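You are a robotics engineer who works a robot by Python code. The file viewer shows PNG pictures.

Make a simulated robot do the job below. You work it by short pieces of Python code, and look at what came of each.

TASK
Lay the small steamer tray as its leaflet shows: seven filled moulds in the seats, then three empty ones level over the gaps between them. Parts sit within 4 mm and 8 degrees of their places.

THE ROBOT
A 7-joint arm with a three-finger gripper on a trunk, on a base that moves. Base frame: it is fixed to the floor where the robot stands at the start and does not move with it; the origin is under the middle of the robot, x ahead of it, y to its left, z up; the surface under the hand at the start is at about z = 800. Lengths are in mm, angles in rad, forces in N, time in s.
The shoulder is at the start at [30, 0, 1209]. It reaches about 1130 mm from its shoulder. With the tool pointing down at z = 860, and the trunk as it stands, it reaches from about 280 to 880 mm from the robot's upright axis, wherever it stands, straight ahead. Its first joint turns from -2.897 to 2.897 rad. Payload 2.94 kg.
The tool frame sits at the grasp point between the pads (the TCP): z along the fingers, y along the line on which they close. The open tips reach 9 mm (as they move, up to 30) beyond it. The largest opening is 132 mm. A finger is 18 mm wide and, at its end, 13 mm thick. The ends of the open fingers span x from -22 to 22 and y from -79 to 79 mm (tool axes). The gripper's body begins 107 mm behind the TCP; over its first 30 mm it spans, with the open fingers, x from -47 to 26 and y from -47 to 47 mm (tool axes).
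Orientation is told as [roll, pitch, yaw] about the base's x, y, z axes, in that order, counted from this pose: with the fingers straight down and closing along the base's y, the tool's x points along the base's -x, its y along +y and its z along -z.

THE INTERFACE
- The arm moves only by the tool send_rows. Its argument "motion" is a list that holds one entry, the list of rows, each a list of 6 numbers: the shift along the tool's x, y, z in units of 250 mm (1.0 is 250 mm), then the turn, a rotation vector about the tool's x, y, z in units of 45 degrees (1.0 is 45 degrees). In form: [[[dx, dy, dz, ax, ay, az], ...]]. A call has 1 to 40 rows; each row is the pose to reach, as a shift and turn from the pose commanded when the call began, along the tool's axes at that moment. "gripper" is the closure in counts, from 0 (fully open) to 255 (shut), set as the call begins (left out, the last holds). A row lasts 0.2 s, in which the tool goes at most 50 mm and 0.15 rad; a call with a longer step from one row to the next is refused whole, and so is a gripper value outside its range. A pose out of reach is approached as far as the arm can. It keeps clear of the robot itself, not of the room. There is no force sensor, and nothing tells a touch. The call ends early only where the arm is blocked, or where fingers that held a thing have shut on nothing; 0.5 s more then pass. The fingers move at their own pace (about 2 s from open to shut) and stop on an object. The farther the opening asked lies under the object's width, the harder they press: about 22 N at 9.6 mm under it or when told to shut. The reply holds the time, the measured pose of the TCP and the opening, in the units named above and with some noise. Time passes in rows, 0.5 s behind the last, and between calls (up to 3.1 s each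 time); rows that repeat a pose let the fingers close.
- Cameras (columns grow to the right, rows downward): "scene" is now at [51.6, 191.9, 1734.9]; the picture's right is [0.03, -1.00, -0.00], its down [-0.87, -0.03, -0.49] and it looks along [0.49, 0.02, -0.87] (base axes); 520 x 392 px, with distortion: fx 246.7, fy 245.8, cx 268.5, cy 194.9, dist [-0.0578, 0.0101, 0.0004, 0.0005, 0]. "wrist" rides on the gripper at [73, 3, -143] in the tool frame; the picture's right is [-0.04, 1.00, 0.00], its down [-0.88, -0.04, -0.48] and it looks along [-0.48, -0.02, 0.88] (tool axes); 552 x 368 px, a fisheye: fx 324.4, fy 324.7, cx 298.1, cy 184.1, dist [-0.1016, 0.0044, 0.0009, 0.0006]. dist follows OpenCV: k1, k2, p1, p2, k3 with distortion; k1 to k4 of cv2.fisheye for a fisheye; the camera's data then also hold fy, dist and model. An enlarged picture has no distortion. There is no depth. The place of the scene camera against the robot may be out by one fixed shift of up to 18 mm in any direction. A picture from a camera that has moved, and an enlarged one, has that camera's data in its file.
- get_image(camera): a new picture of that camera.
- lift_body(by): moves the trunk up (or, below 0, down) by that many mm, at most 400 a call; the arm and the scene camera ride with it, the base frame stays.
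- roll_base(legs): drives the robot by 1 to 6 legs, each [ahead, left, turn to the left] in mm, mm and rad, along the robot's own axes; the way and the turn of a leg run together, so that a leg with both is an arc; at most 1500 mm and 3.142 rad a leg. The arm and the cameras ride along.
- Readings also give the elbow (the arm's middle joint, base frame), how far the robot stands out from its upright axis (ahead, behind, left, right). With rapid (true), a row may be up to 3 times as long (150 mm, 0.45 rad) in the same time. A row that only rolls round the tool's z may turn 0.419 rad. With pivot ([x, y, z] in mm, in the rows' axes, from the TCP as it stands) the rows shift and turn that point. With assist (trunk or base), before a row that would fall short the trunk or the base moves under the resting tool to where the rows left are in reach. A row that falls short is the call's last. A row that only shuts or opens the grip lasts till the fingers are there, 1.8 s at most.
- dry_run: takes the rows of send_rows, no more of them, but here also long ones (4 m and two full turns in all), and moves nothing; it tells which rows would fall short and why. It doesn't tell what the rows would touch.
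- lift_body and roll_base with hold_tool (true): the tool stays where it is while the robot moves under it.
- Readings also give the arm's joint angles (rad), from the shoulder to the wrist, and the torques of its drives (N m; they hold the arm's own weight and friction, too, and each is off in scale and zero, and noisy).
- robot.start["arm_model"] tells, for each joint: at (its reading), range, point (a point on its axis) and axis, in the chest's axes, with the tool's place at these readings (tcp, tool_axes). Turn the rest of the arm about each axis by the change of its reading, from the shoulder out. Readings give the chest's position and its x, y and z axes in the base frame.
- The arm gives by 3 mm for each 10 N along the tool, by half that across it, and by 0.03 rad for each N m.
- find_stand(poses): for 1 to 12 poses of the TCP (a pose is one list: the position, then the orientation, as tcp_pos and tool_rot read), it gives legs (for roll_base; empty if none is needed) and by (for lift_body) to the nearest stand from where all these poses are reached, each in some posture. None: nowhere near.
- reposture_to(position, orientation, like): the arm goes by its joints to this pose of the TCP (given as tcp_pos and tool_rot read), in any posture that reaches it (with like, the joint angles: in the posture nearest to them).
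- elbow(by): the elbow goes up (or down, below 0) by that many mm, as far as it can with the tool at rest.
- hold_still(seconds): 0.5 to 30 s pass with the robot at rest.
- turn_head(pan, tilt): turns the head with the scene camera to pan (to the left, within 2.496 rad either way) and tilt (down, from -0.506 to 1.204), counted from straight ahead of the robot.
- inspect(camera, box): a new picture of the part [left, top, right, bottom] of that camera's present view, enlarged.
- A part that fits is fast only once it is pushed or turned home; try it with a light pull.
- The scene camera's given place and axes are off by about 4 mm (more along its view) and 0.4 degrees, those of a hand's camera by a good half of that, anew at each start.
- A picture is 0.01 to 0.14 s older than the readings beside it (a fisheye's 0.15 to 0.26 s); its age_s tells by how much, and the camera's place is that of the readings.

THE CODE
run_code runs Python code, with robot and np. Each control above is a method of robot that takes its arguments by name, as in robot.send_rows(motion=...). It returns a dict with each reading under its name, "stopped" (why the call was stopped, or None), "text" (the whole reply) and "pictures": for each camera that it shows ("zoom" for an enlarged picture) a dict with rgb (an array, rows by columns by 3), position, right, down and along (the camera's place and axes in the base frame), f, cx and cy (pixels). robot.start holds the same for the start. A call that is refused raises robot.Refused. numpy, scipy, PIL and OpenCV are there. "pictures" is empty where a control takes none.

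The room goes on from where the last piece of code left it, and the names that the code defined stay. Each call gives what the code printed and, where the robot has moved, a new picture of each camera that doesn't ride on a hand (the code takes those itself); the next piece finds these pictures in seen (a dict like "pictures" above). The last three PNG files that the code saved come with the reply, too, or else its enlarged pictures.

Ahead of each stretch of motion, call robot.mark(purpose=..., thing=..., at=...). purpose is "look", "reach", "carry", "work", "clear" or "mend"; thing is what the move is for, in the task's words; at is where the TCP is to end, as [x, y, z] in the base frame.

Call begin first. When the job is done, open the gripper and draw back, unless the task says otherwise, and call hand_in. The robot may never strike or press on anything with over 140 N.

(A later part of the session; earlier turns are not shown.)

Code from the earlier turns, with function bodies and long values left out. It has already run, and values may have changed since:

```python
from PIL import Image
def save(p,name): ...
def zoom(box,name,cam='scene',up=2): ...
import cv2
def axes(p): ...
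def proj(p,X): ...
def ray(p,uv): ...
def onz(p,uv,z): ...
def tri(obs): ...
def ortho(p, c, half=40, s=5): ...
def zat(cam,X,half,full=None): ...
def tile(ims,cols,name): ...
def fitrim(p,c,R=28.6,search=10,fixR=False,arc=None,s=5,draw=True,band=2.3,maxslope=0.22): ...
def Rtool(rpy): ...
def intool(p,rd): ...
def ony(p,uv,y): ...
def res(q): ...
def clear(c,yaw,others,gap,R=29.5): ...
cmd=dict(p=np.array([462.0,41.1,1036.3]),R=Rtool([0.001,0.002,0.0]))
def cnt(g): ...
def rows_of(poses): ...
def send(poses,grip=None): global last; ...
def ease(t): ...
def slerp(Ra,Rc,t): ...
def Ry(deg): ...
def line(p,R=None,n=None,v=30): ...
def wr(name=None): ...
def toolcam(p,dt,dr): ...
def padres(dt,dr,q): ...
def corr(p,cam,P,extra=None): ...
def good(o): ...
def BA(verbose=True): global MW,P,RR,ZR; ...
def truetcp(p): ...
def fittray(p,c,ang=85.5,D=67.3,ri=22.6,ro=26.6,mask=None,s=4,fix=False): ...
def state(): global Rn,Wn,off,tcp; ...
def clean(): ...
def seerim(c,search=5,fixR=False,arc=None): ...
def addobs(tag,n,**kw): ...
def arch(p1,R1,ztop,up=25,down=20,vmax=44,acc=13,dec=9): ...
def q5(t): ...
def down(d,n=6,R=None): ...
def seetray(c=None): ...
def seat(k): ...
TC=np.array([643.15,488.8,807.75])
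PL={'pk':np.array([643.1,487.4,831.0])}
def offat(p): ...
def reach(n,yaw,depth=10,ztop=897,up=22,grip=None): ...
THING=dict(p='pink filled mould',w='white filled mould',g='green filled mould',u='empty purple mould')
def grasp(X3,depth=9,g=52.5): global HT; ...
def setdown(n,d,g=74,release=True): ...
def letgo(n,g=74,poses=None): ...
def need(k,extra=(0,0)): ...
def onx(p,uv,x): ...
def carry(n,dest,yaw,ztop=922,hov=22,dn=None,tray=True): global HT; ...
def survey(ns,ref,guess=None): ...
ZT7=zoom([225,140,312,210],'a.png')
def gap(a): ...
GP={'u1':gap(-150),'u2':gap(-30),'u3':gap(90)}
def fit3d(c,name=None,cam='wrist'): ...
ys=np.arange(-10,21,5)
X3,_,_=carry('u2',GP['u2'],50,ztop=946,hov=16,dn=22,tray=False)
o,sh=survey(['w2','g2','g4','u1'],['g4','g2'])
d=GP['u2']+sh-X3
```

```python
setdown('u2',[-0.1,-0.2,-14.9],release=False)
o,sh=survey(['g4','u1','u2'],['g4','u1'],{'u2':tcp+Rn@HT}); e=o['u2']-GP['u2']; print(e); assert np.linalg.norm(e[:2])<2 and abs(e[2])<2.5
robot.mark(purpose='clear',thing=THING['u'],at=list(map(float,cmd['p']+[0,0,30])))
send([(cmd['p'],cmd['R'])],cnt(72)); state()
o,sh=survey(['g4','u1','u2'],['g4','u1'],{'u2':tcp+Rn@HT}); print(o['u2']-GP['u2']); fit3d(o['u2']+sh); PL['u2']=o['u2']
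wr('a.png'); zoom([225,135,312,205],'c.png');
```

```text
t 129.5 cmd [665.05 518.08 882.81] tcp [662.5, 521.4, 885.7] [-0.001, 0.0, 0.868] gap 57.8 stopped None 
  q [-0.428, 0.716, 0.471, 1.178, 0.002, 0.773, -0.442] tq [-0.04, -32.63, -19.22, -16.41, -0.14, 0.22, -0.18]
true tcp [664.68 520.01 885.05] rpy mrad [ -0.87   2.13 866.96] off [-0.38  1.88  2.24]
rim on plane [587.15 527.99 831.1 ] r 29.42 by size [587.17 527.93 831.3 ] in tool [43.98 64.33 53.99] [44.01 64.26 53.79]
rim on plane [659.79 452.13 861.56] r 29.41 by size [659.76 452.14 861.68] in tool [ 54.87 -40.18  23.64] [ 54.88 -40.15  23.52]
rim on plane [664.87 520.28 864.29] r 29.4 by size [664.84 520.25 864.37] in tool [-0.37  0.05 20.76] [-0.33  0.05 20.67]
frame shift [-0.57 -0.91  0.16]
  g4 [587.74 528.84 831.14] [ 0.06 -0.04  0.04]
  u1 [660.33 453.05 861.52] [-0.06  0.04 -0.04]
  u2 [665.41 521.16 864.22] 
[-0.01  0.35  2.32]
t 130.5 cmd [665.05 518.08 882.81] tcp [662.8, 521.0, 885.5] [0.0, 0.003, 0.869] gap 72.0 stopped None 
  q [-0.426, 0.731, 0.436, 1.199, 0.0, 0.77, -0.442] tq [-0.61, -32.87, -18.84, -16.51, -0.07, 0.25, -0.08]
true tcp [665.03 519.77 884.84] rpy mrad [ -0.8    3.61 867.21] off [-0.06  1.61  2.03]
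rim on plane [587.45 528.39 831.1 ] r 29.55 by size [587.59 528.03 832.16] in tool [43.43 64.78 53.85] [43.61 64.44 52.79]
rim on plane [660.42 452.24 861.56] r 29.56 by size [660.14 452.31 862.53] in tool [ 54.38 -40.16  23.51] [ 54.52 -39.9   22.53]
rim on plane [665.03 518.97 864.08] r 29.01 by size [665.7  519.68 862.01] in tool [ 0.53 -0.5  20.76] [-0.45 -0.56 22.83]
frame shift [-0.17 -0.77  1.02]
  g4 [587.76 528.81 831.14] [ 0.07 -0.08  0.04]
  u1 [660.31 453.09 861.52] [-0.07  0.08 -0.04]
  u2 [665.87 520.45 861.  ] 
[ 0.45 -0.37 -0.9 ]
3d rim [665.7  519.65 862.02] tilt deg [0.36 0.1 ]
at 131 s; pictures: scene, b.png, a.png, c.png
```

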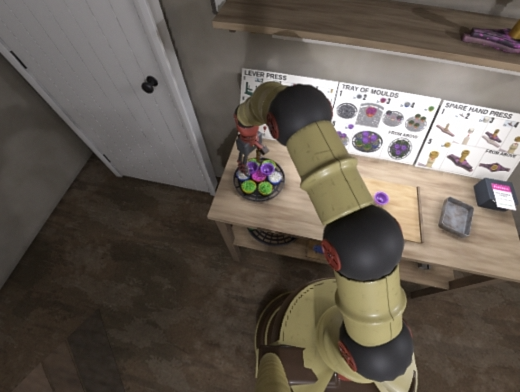

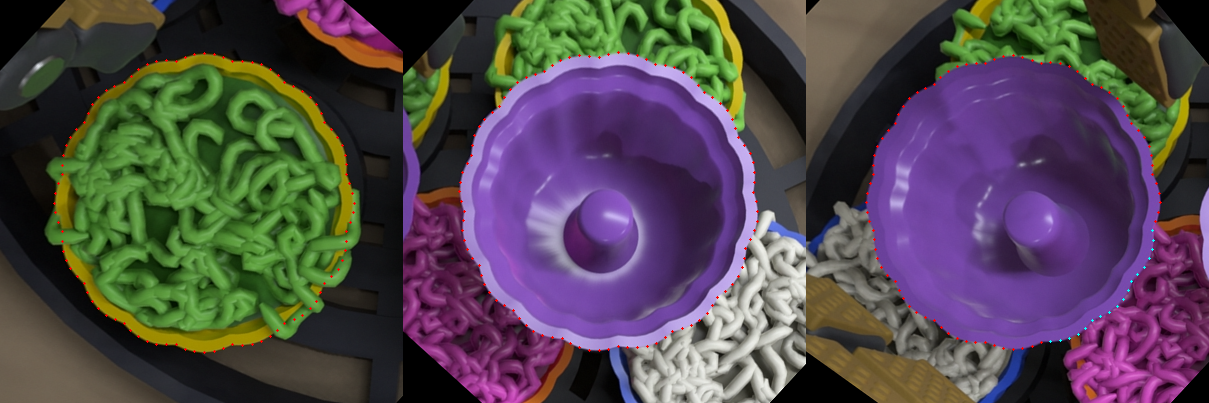

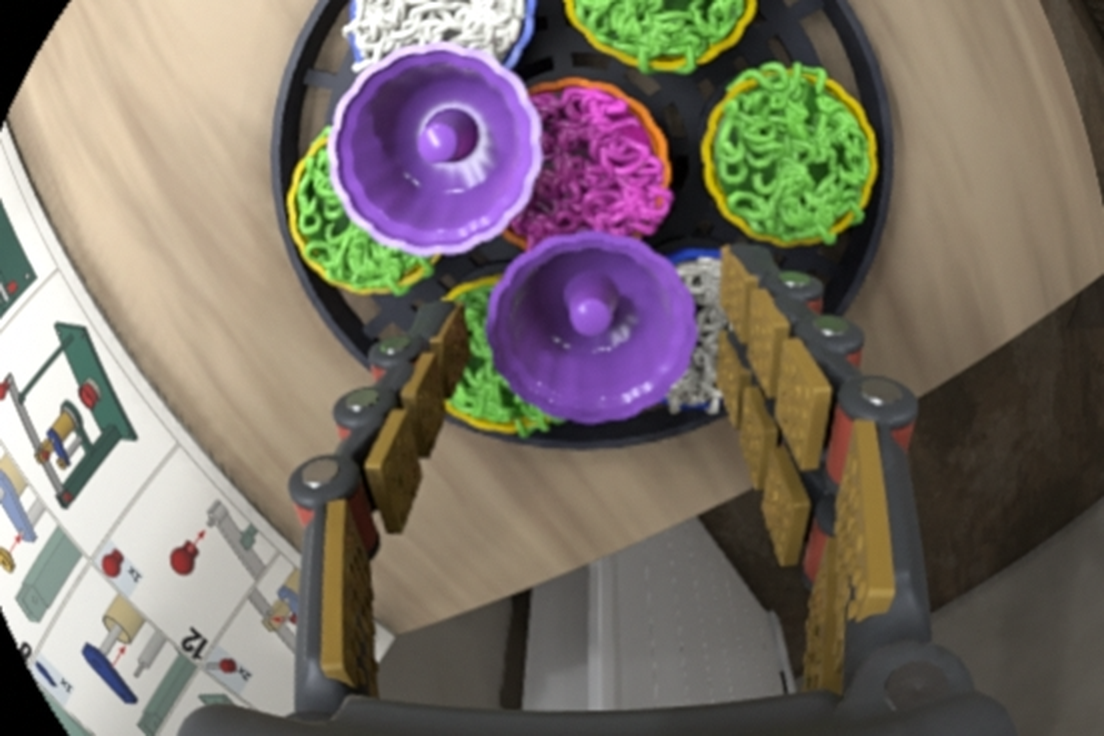

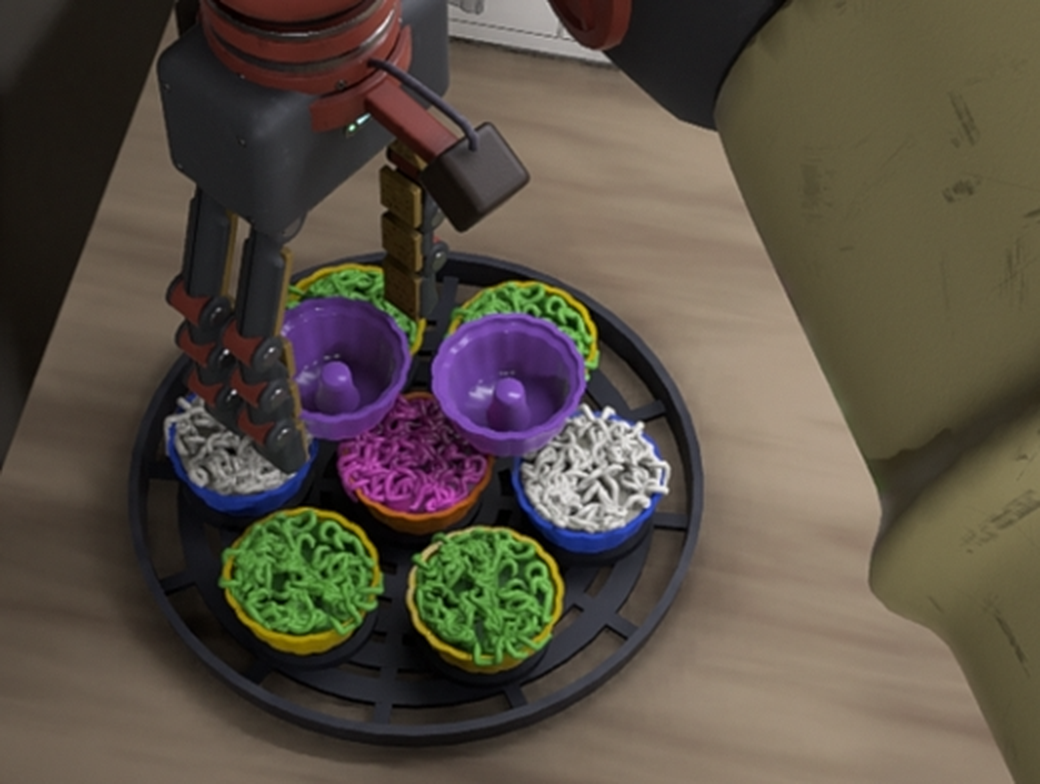

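```python
X,X3=reach('u3',5,ztop=920,up=22)
```

```text
t 135.5 cmd [547.03 -27.27 879.77] tcp [546.0, -25.4, 881.7] [0.002, 0.004, 0.089] gap 72.0 stopped None 
  q [0.463, 0.468, 0.597, 1.517, -0.002, 0.56, -0.55] tq [-0.25, -27.29, -16.64, -12.32, -0.03, 0.29, -0.14]
true tcp [546.04 -25.27 882.  ] rpy mrad [-0.01  4.17 88.8 ] off [-1.08  1.99  2.23]
rim on plane [547.53 -25.44 834.94] r 29.78 by size [546.51 -25.48 837.41] in tool [-1.67 -0.3  47.05] [-0.63 -0.25 44.59]
from expected [-0.62  0.72  1.46]
at 135 s; pictures: scene, b.png, a.png
```

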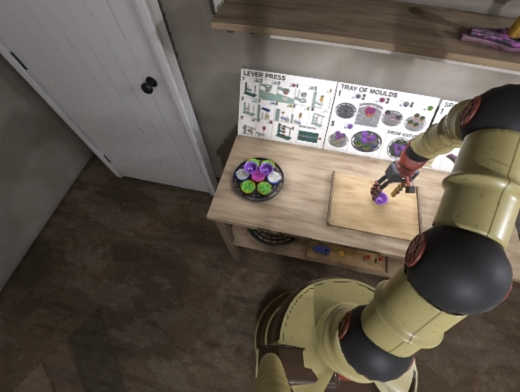

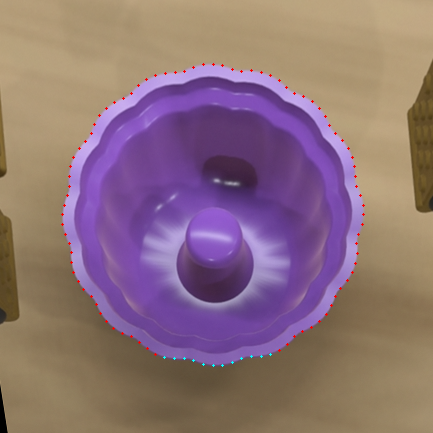

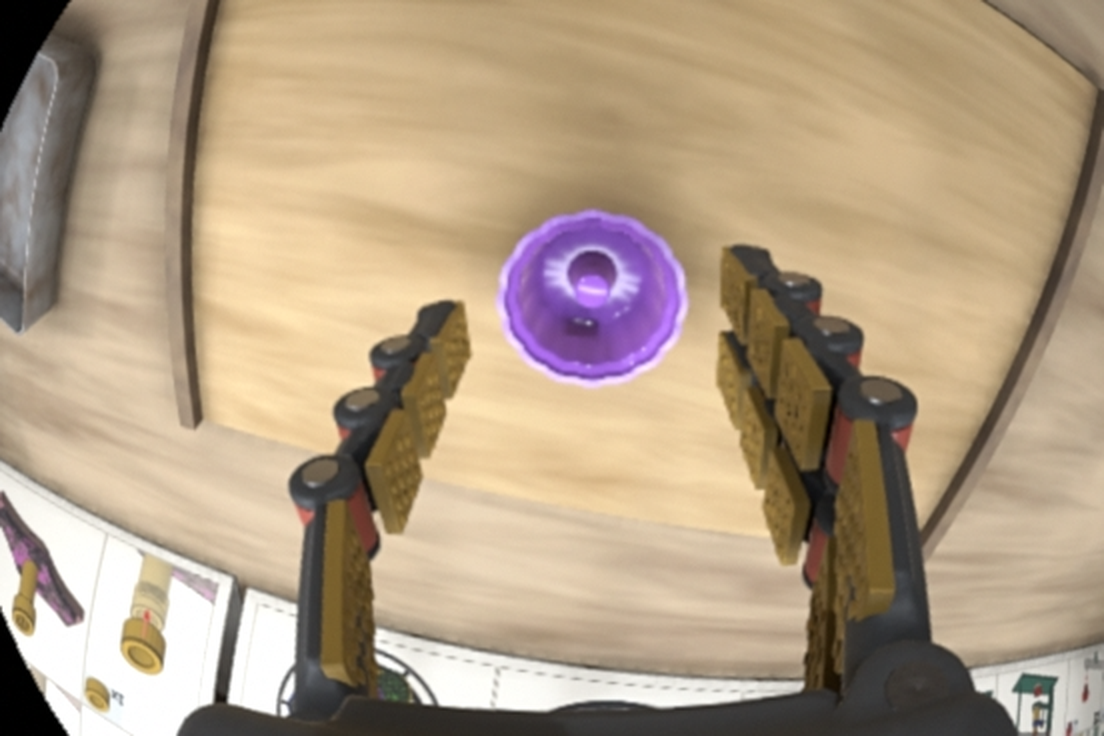

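```python
grasp(X3,depth=9)
X3,_,_=carry('u3',GP['u3'],5,ztop=942,hov=16,dn=20,tray=False)
o,sh=survey(['g2','g4','u1','u2'],['u1','u2']); d=GP['u3']+sh-X3; print('need',d); fit3d(X3);
```

```text
t 136.7 cmd [547.38 -27.49 855.58] tcp [546.0, -25.7, 859.4] [0.002, 0.004, 0.089] gap 72.0 stopped None 
  q [0.463, 0.506, 0.609, 1.496, -0.002, 0.527, -0.55] tq [0.06, -27.11, -16.2, -12.3, -0.09, 0.09, -0.15]
t 137.7 cmd [547.38 -27.49 855.58] tcp [546.3, -25.1, 856.0] [0.003, -0.006, 0.09] gap 55.8 stopped None 
  q [0.464, 0.504, 0.613, 1.499, 0.009, 0.517, -0.56] tq [-0.56, -27.7, -16.7, -12.37, -0.09, 0.18, -0.13]
true tcp [546.4  -24.7  856.39] rpy mrad [-1.41 -5.25 88.01] off [-0.87  2.76  0.81]
rim on plane [546.36 -24.78 835.99] r 29.31 by size [546.57 -24.77 835.55] in tool [ 0.15 -0.04 20.4 ] [-0.06 -0.05 20.84]
t 142.7 cmd [604.12 489.91 897.85] tcp [602.2, 492.0, 899.4] [-0.003, 0.0, 0.088] gap 55.8 stopped None 
  q [-0.428, 0.543, 0.538, 1.388, 0.0, 0.668, 0.339] tq [-0.65, -29.23, -17.83, -14.96, -0.15, 0.19, -0.08]
true tcp [602.34 491.91 899.7 ] rpy mrad [-2.33  0.17 89.57] off [-1.79  1.95  1.85]
rim on plane [602.37 491.73 878.86] r 29.34 by size [602.48 491.73 878.63] in tool [-0.02 -0.14 20.84] [-0.13 -0.14 21.07]
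rim on plane [579.59 456.56 831.1 ] r 29.5 by size [579.37 456.69 831.93] in tool [ 25.81 -33.02  68.68] [ 26.01 -32.87  67.85]
rim on plane [585.54 526.6  831.1 ] r 29.49 by size [585.33 526.46 831.84] in tool [13.61 36.21 68.51] [13.83 36.09 67.78]
rim on plane [658.68 450.35 861.56] r 29.46 by size [658.36 450.44 861.99] in tool [-52.4  -46.35  38.24] [-52.09 -46.23  37.81]
rim on plane [664.58 518.03 861.  ] r 29.6 by size [663.56 517.82 862.3 ] in tool [-64.34  20.54  38.64] [-63.31  20.41  37.34]
frame shift [-2.17 -2.6   0.86]
  g2 [581.54 459.29 831.06] [-0.28  0.1  -0.04]
  g4 [587.5  529.06 830.97] [-0.18  0.18 -0.13]
  u1 [660.52 453.04 861.12] [ 0.14  0.03 -0.44]
  u2 [665.73 520.42 861.44] [-0.14 -0.03  0.44]
need [ -0.36  -2.26 -15.86]
3d rim [602.46 491.75 878.68] tilt deg [-0.28 -0.04]
at 143 s; pictures: scene, a.png, c.png, b.png
```

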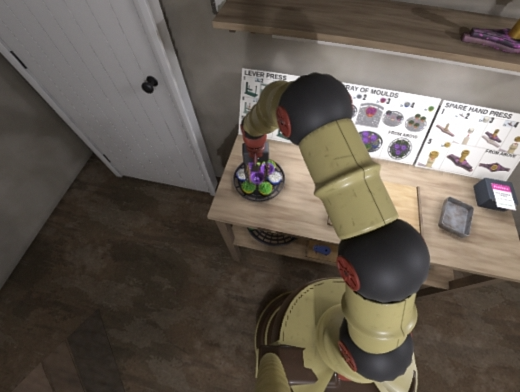

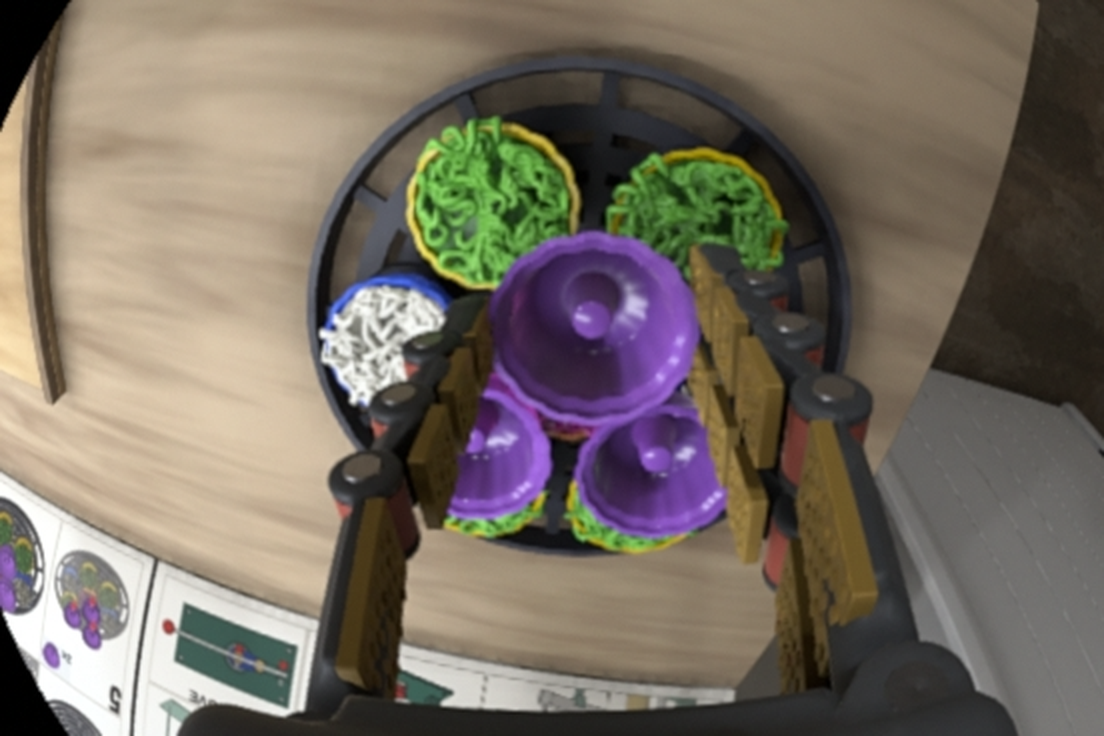

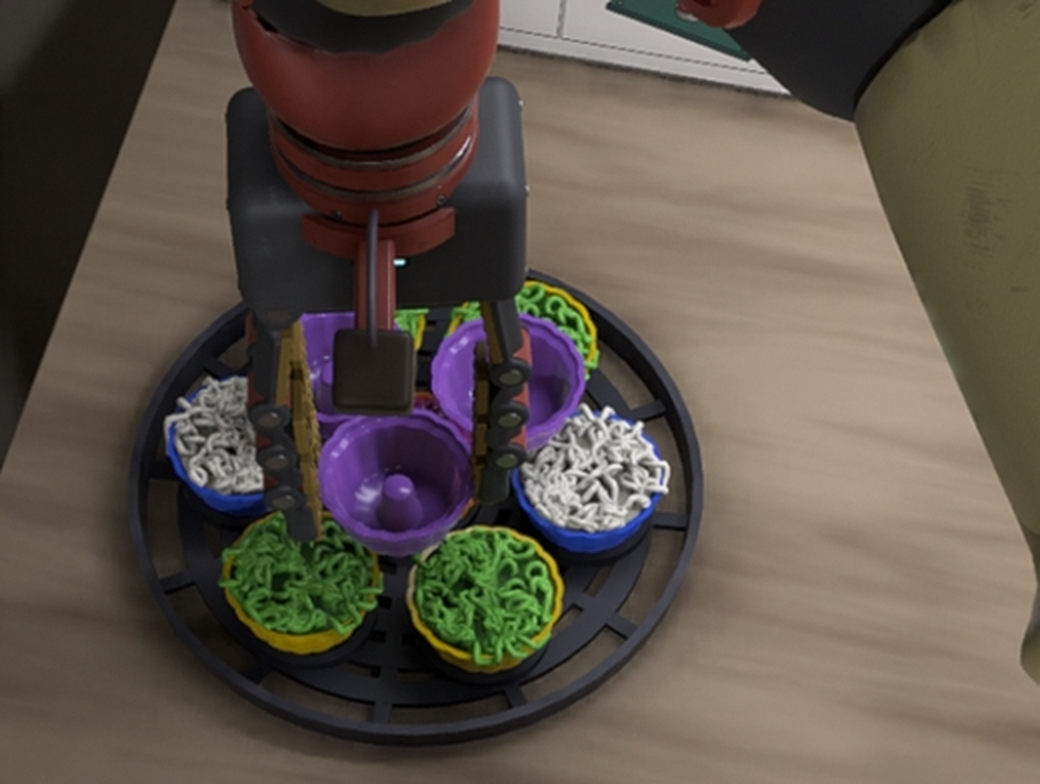

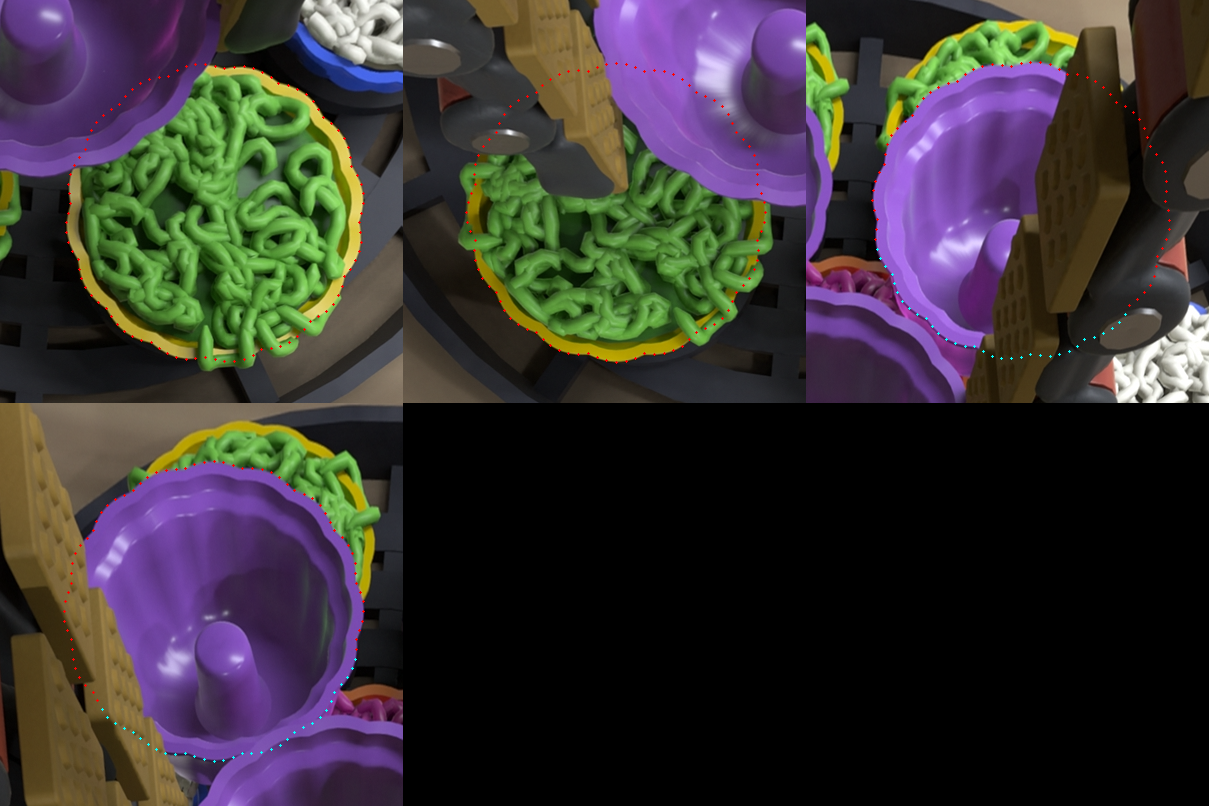

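```python
setdown('u3',[-0.4,-1.3,-16.4],release=False)
o,sh=survey(['g2','g4','u2','u3'],['g4','g2'],{'u3':tcp+Rn@HT}); e=o['u3']-GP['u3']; print(e); assert np.linalg.norm(e[:2])<2 and abs(e[2])<2.5
robot.mark(purpose='clear',thing=THING['u'],at=[520,400,1030])
send([(cmd['p'],cmd['R'])],cnt(71)); state()
o,sh=survey(['g2','g4','u1','u2','u3'],['g4','g2'],{'u3':tcp+Rn@HT}); print(o['u3']-GP['u3']); fit3d(o['u3']+sh); PL['u3']=o['u3']
wr('a.png'); zoom([225,135,312,205],'c.png');
```

```text
t 143.9 cmd [603.72 488.61 881.45] tcp [602.0, 490.1, 883.4] [-0.003, 0.001, 0.088] gap 55.8 stopped None 
  q [-0.426, 0.565, 0.548, 1.379, -0.002, 0.646, 0.337] tq [-0.31, -29.76, -17.11, -13.89, -0.02, 0.01, -0.14]
true tcp [601.76 490.23 882.91] rpy mrad [-2.44  0.04 88.69] off [-1.96  1.56  1.46]
rim on plane [580.44 458.77 831.1 ] r 29.41 by size [580.4  458.79 831.24] in tool [ 24.02 -29.32  51.88] [ 24.06 -29.3   51.74]
rim on plane [586.81 528.25 831.1 ] r 29.82 by size [585.91 527.65 833.87] in tool [11.52 39.32 51.71] [12.46 38.8  48.95]
rim on plane [664.9  520.12 861.  ] r 29.8 by size [662.97 519.66 863.22] in tool [-65.54  24.23  21.85] [-63.58  23.94  19.62]
rim on plane [601.95 490.04 861.84] r 29.41 by size [601.88 490.03 861.98] in tool [-0.18 -0.16 21.07] [-0.11 -0.16 20.92]
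frame shift [-1.6  -0.81  1.45]
  g2 [581.99 459.61 829.79] [ 0.17  0.41 -1.31]
  g4 [587.51 528.47 832.41] [-0.17 -0.41  1.31]
  u2 [664.57 520.48 861.77] [-1.3   0.03  0.77]
  u3 [603.48 490.85 860.53] 
[-0.81 -1.23 -1.37]
t 144.9 cmd [603.72 488.61 881.45] tcp [602.1, 490.1, 883.4] [-0.003, 0.001, 0.088] gap 71.1 stopped None 
  q [-0.426, 0.565, 0.546, 1.379, -0.002, 0.648, 0.339] tq [-0.62, -29.9, -17.6, -14.27, -0.08, 0.15, -0.1]
true tcp [601.82 490.2  882.93] rpy mrad [-3.27  1.08 88.68] off [-1.92  1.51  1.49]
rim on plane [580.14 458.65 831.1 ] r 29.45 by size [580.03 458.71 831.49] in tool [ 24.33 -29.34  51.96] [ 24.43 -29.27  51.57]
rim on plane [586.23 528.49 831.1 ] r 29.52 by size [585.96 528.31 831.95] in tool [12.08 39.69 51.72] [12.36 39.53 50.87]
rim on plane [659.1  452.36 861.56] r 29.43 by size [658.91 452.41 861.79] in tool [-53.73 -42.69  21.45] [-53.54 -42.63  21.22]
rim on plane [665.08 520.   861.  ] r 29.61 by size [664.04 519.76 862.2 ] in tool [-65.68  24.15  21.79] [-64.62  24.    20.59]
rim on plane [601.85 490.08 861.87] r 29.46 by size [601.67 490.08 862.25] in tool [-0.05 -0.05 21.07] [ 0.14 -0.04 20.68]
frame shift [-1.75 -0.53  0.62]
  g2 [581.78 459.24 830.87] [-0.03  0.05 -0.23]
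  g4 [587.72 528.84 831.33] [ 0.03 -0.05  0.23]
  u1 [660.66 452.94 861.17] [ 0.27 -0.07 -0.39]
  u2 [665.79 520.28 861.58] [-0.08 -0.16  0.58]
  u3 [603.42 490.61 861.63] 
[-0.87 -1.47 -0.27]
3d rim [601.65 490.05 862.3 ] tilt deg [ 0.13 -0.01]
at 145 s; pictures: scene, b.png, a.png, c.png
```

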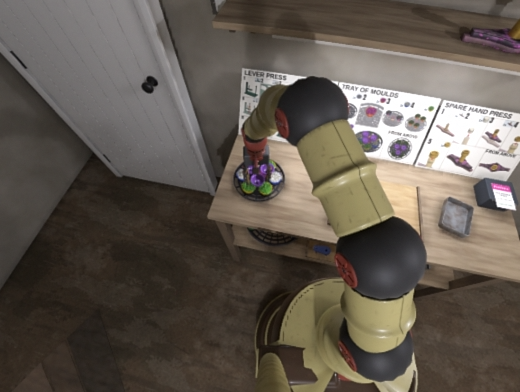

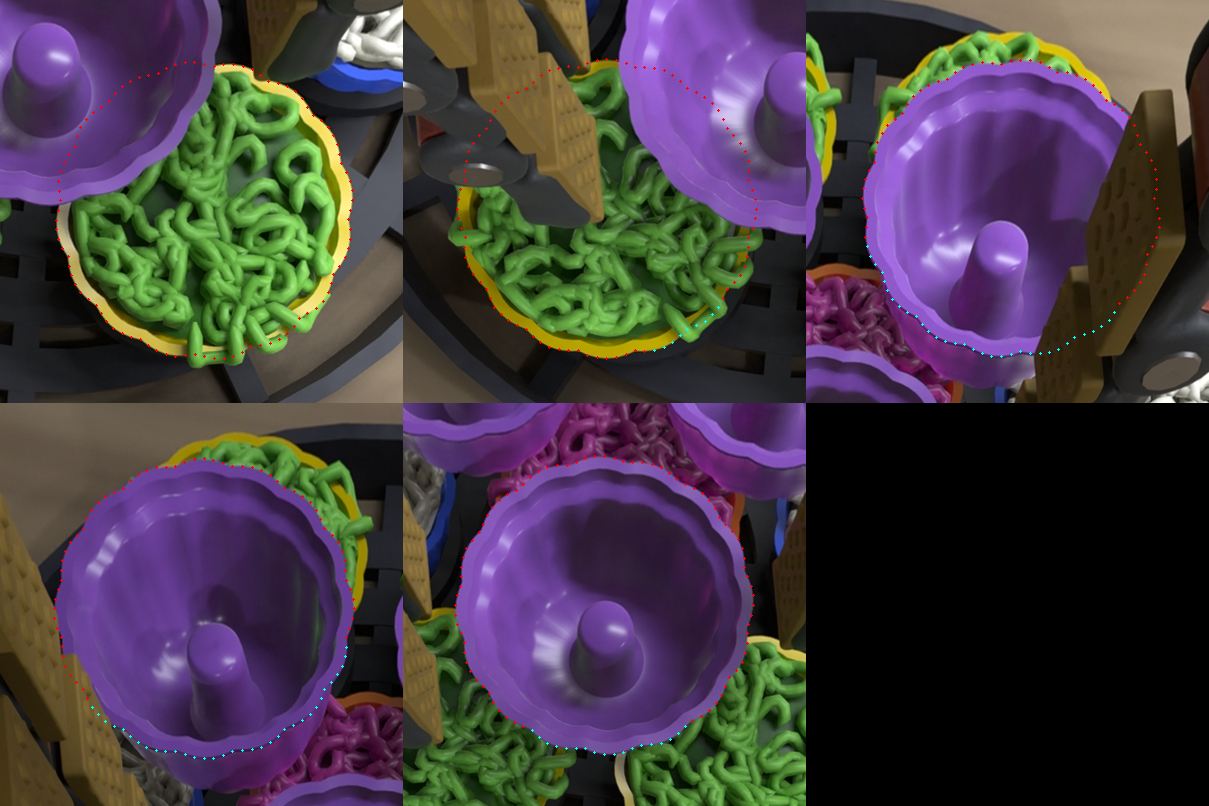

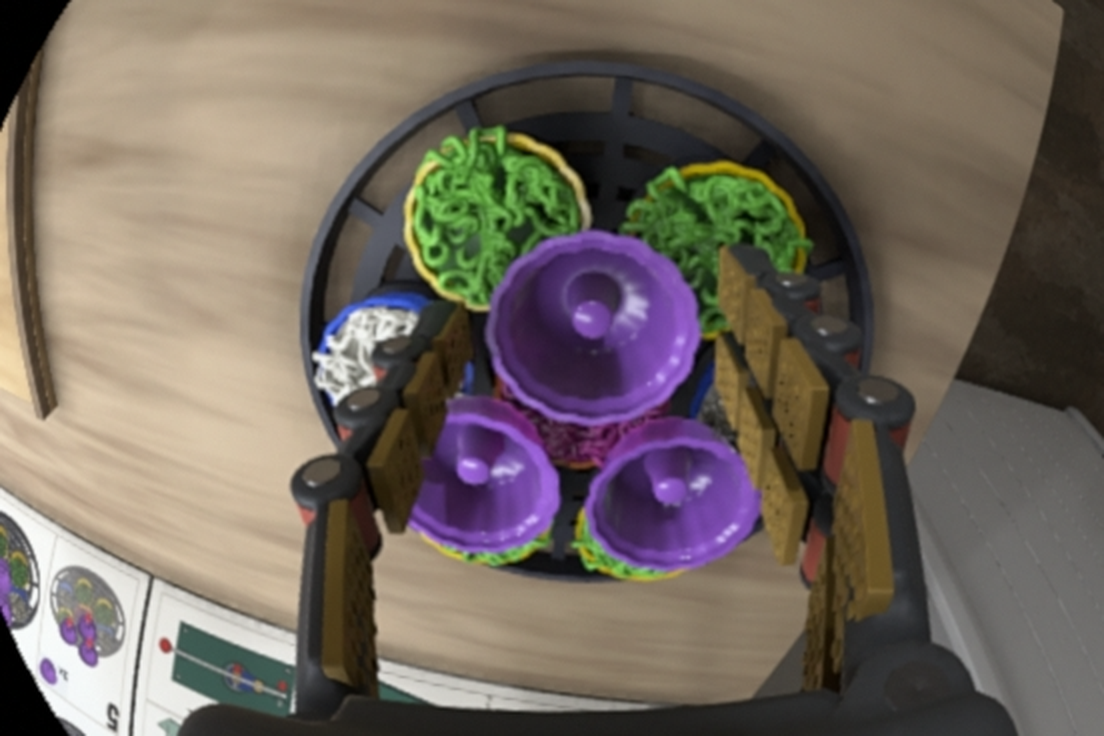

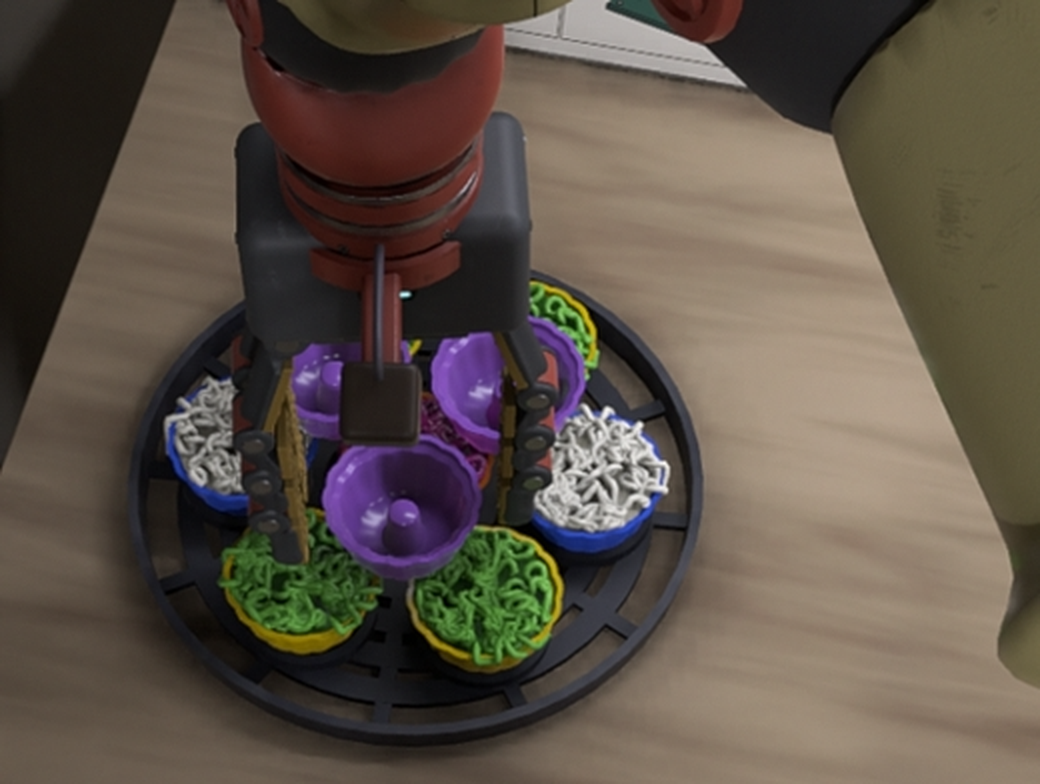

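```python
end=np.array([580,400,1030.]); robot.mark(purpose='clear',thing='laid steamer tray',at=list(map(float,end)))
p0=cmd['p'].copy(); n=9
send([(np.r_[p0[:2]+(end-p0)[:2]*ease((k-2.6)/(n-2.6)),p0[2]+(end-p0)[2]*ease(k/n)],cmd['R']) for k in range(1,n+1)],0); state()
o,sh=survey(['w1','w2','g1','g2','g3','g4','u1','u2','u3'],['g4','g2'])
NOM=dict(w1=seat(0),g4=seat(1),g2=seat(2),w2=seat(3),g1=seat(4),g3=seat(5),**GP)
for n in NOM: print(n,'off place',(o[n]-NOM[n])[:2])
for n in GP: fit3d(o[n]+sh)
p=zat('wrist',TC+[0,0,25],135,corr(Wn,'W',P)); Image.fromarray(ortho(corr(p,'W',P),TC+sh+[0,0,23],135,4)).save('a.png'); zoom([218,142,305,212],'c.png');
```

```text
t 147.1 cmd [ 580.  400. 1030.] tcp [578.2, 401.6, 1031.4] [-0.003, 0.001, 0.091] gap 131.5 stopped None 
  q [-0.3, 0.257, 0.503, 1.574, -0.002, 0.805, 0.213] tq [-0.99, -24.19, -17.46, -16.98, -0.08, 0.18, -0.1]
true tcp [ 578.73  400.89 1031.74] rpy mrad [-3.79 -0.41 90.61] off [-1.25  0.81  1.74]
rim on plane [644.07 555.54 831.1 ] r 29.31 by size [644.44 555.95 830.22] in tool [-78.98 148.87 200.11] [-79.39 149.25 201.  ]
rim on plane [634.4  418.03 831.1 ] r 29.52 by size [633.8  417.94 832.63] in tool [-56.91  12.8  200.62] [-56.3   12.76 199.09]
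rim on plane [696.68 445.46 831.1 ] r 29.49 by size [696.01 445.3  832.27] in tool [-121.41   34.48  200.56] [-120.73   34.37  199.39]
rim on plane [579.39 456.44 831.1 ] r 29.61 by size [578.8  455.99 833.71] in tool [ -5.6   56.02 200.44] [ -4.97  55.62 197.82]
rim on plane [702.62 514.77 831.1 ] r 29.58 by size [701.31 514.01 833.33] in tool [-133.6   102.97  200.31] [-132.23  102.31  198.09]
rim on plane [585.41 526.65 831.1 ] r 29.57 by size [584.89 525.84 833.22] in tool [-17.95 125.4  200.18] [-17.36 124.63 198.06]
rim on plane [658.58 450.23 861.56] r 29.56 by size [657.67 449.93 863.37] in tool [-83.92  42.56 170.06] [-82.98  42.33 168.25]
rim on plane [664.28 518.12 861.  ] r 29.57 by size [663.29 517.39 862.88] in tool [-95.73 109.66 170.37] [-94.68 109.01 168.49]
rim on plane [601.35 488.22 861.63] r 29.63 by size [600.54 487.49 864.13] in tool [-30.35  85.57 169.8 ] [-29.49  84.91 167.3 ]
frame shift [-2.91 -3.12  2.37]
  w1 [647.34 559.08 827.85] [-1.54  2.9  -3.25]
  w2 [636.71 421.07 830.27] [ 0.22  0.03 -0.83]
  g1 [698.91 448.42 829.9 ] [ 0.44 -0.21 -1.2 ]
  g2 [581.7  459.11 831.35] [-0.12 -0.08  0.25]
  g3 [704.21 517.13 830.96] [-0.49 -0.38 -0.14]
  g4 [587.8  528.96 830.85] [ 0.12  0.08 -0.25]
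  u1 [660.57 453.05 861.  ] [ 0.19  0.04 -0.56]
  u2 [666.2  520.51 860.51] [ 0.32  0.06 -0.49]
  u3 [603.45 490.61 861.76] [0.03 0.   0.13]
w1 off place [-1.5   2.72]
g4 off place [0.31 1.45]
g2 off place [-0.09 -0.84]
w2 off place [-0.75 -0.17]
g1 off place [ 0.1  -1.67]
g3 off place [-0.29 -0.52]
u1 off place [ 0.83 -0.46]
u2 off place [ 0.78 -0.31]
u3 off place [-0.84 -1.47]
3d rim [657.45 449.85 864.01] tilt deg [0.27 0.35]
3d rim [663.09 517.22 863.5 ] tilt deg [0.23 0.2 ]
3d rim [600.62 487.52 863.55] tilt deg [0.5  0.09]
at 147 s; pictures: scene, b.png, a.png, c.png
```

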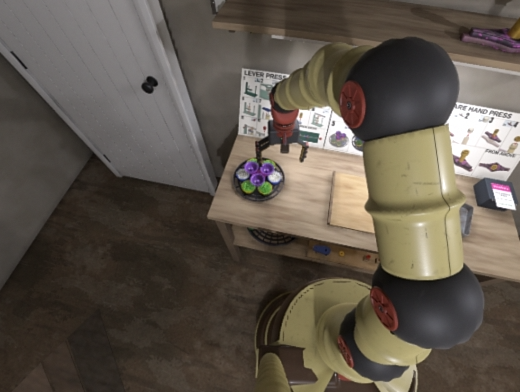

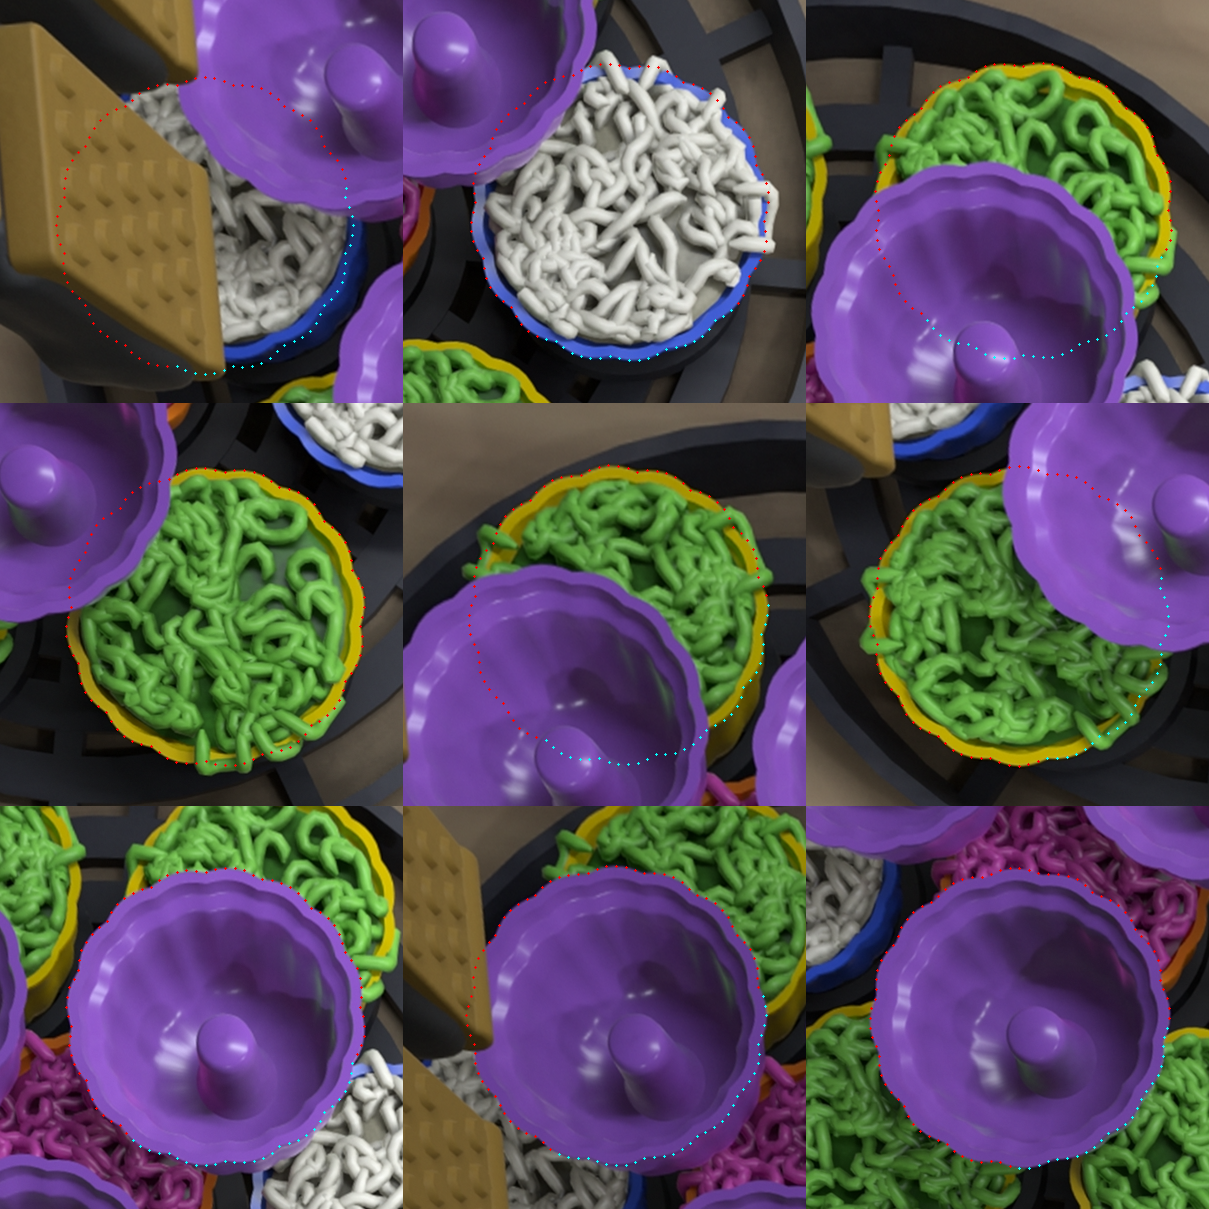

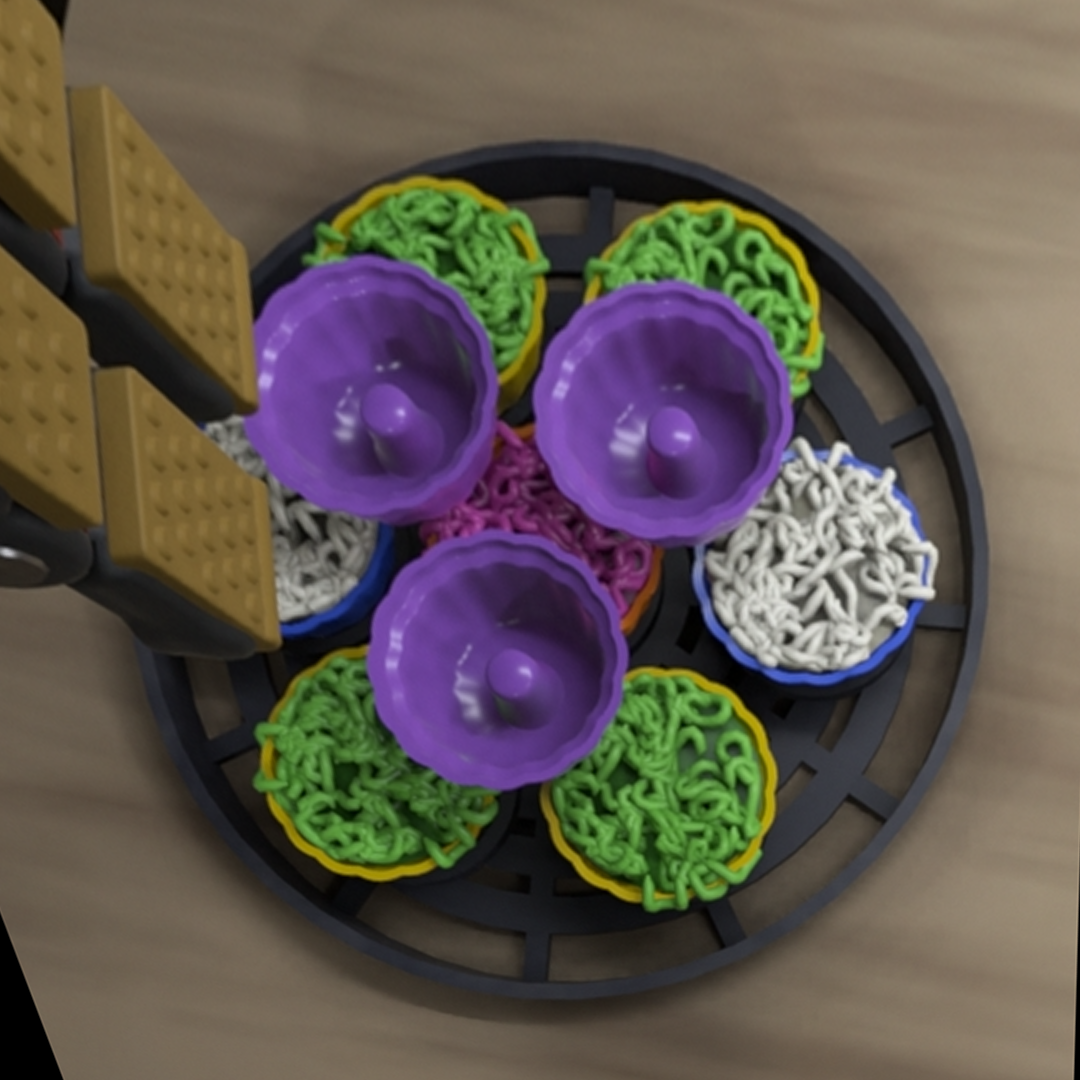

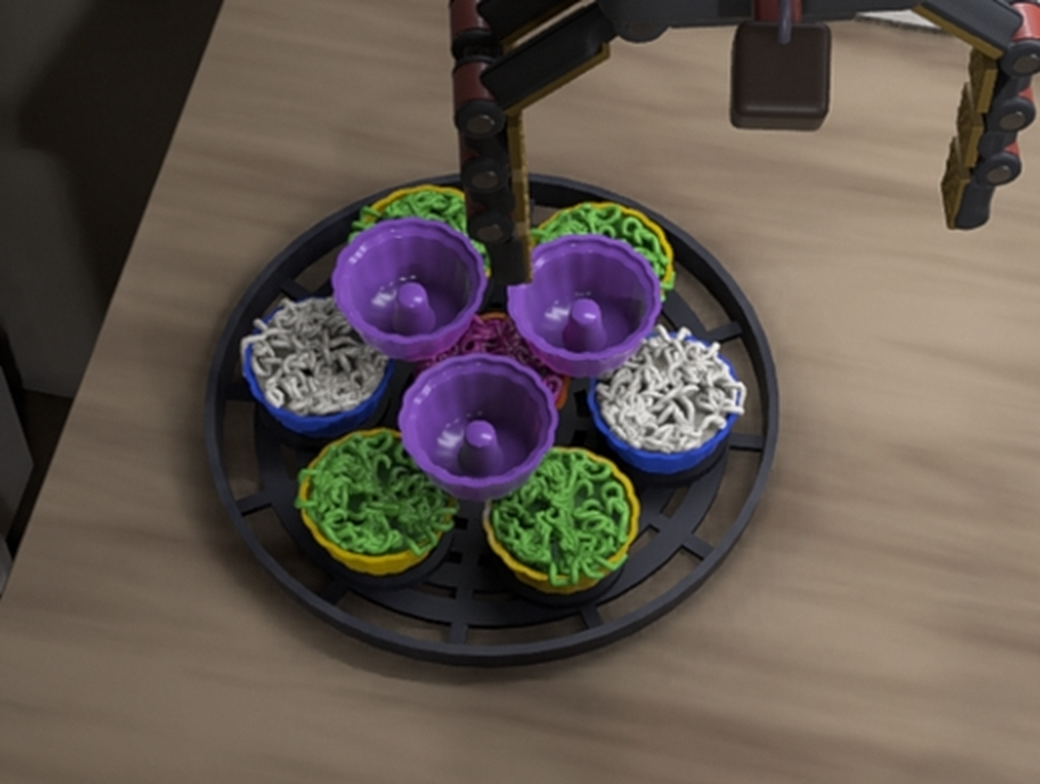

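```python
ZE=zoom([225,140,312,210],'a.png')
g=lambda p:cv2.resize(cv2.cvtColor(p['rgb'],cv2.COLOR_RGB2GRAY),None,fx=4,fy=4,interpolation=cv2.INTER_CUBIC)
a,b=g(ZT7),g(ZE)
for n,(x0,y0,x1,y1) in dict(w1=(160,370,280,455),w2=(560,410,660,490),g4=(220,510,330,595),tray=(330,630,540,690)).items():
    m=cv2.matchTemplate(b[2*y0-30:2*y1+30,2*x0-30:2*x1+30],a[2*y0:2*y1,2*x0:2*x1],cv2.TM_CCOEFF_NORMED); _,v,_,l=cv2.minMaxLoc(m)
    print(n,(np.array(l)-30)/4*1080/ZE['f'],'mm',round(v,2))
```

```text
w1 [ 1.78 -0.2 ] mm 0.93
w2 [ 1.78 -0.2 ] mm 0.99
g4 [ 1.78 -0.39] mm 0.94
tray [ 1.58 -0.39] mm 0.99
at 147 s; pictures: a.png
```

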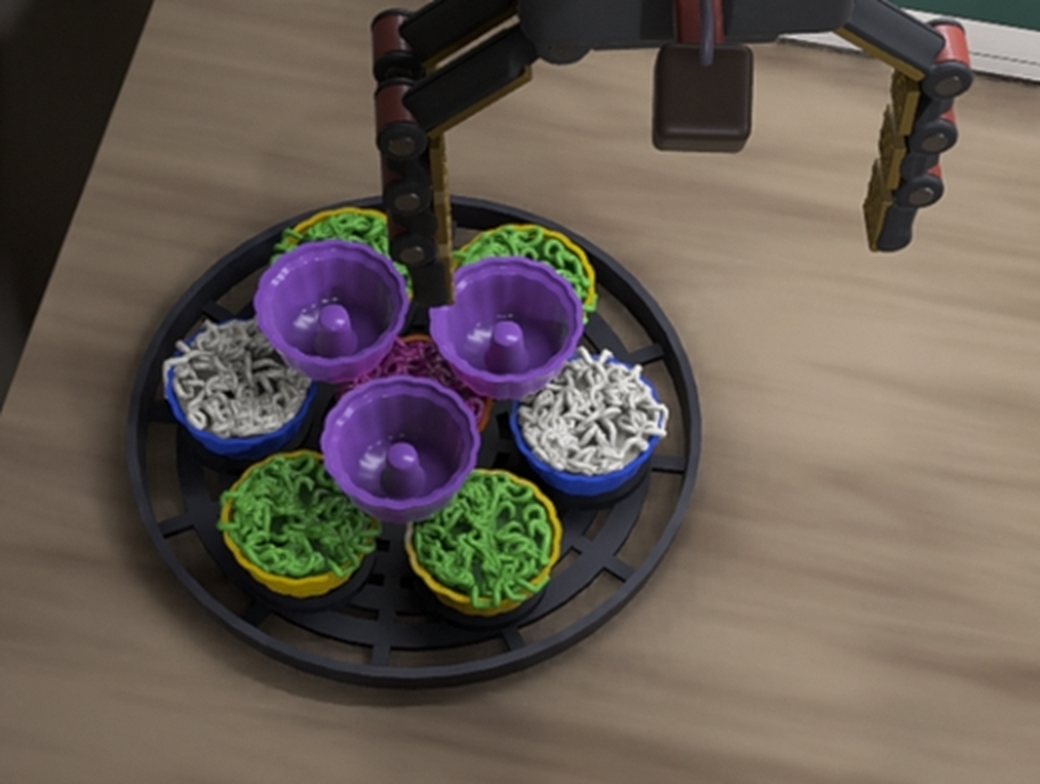

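Request:
hand_in()

```text
Handed in.
```

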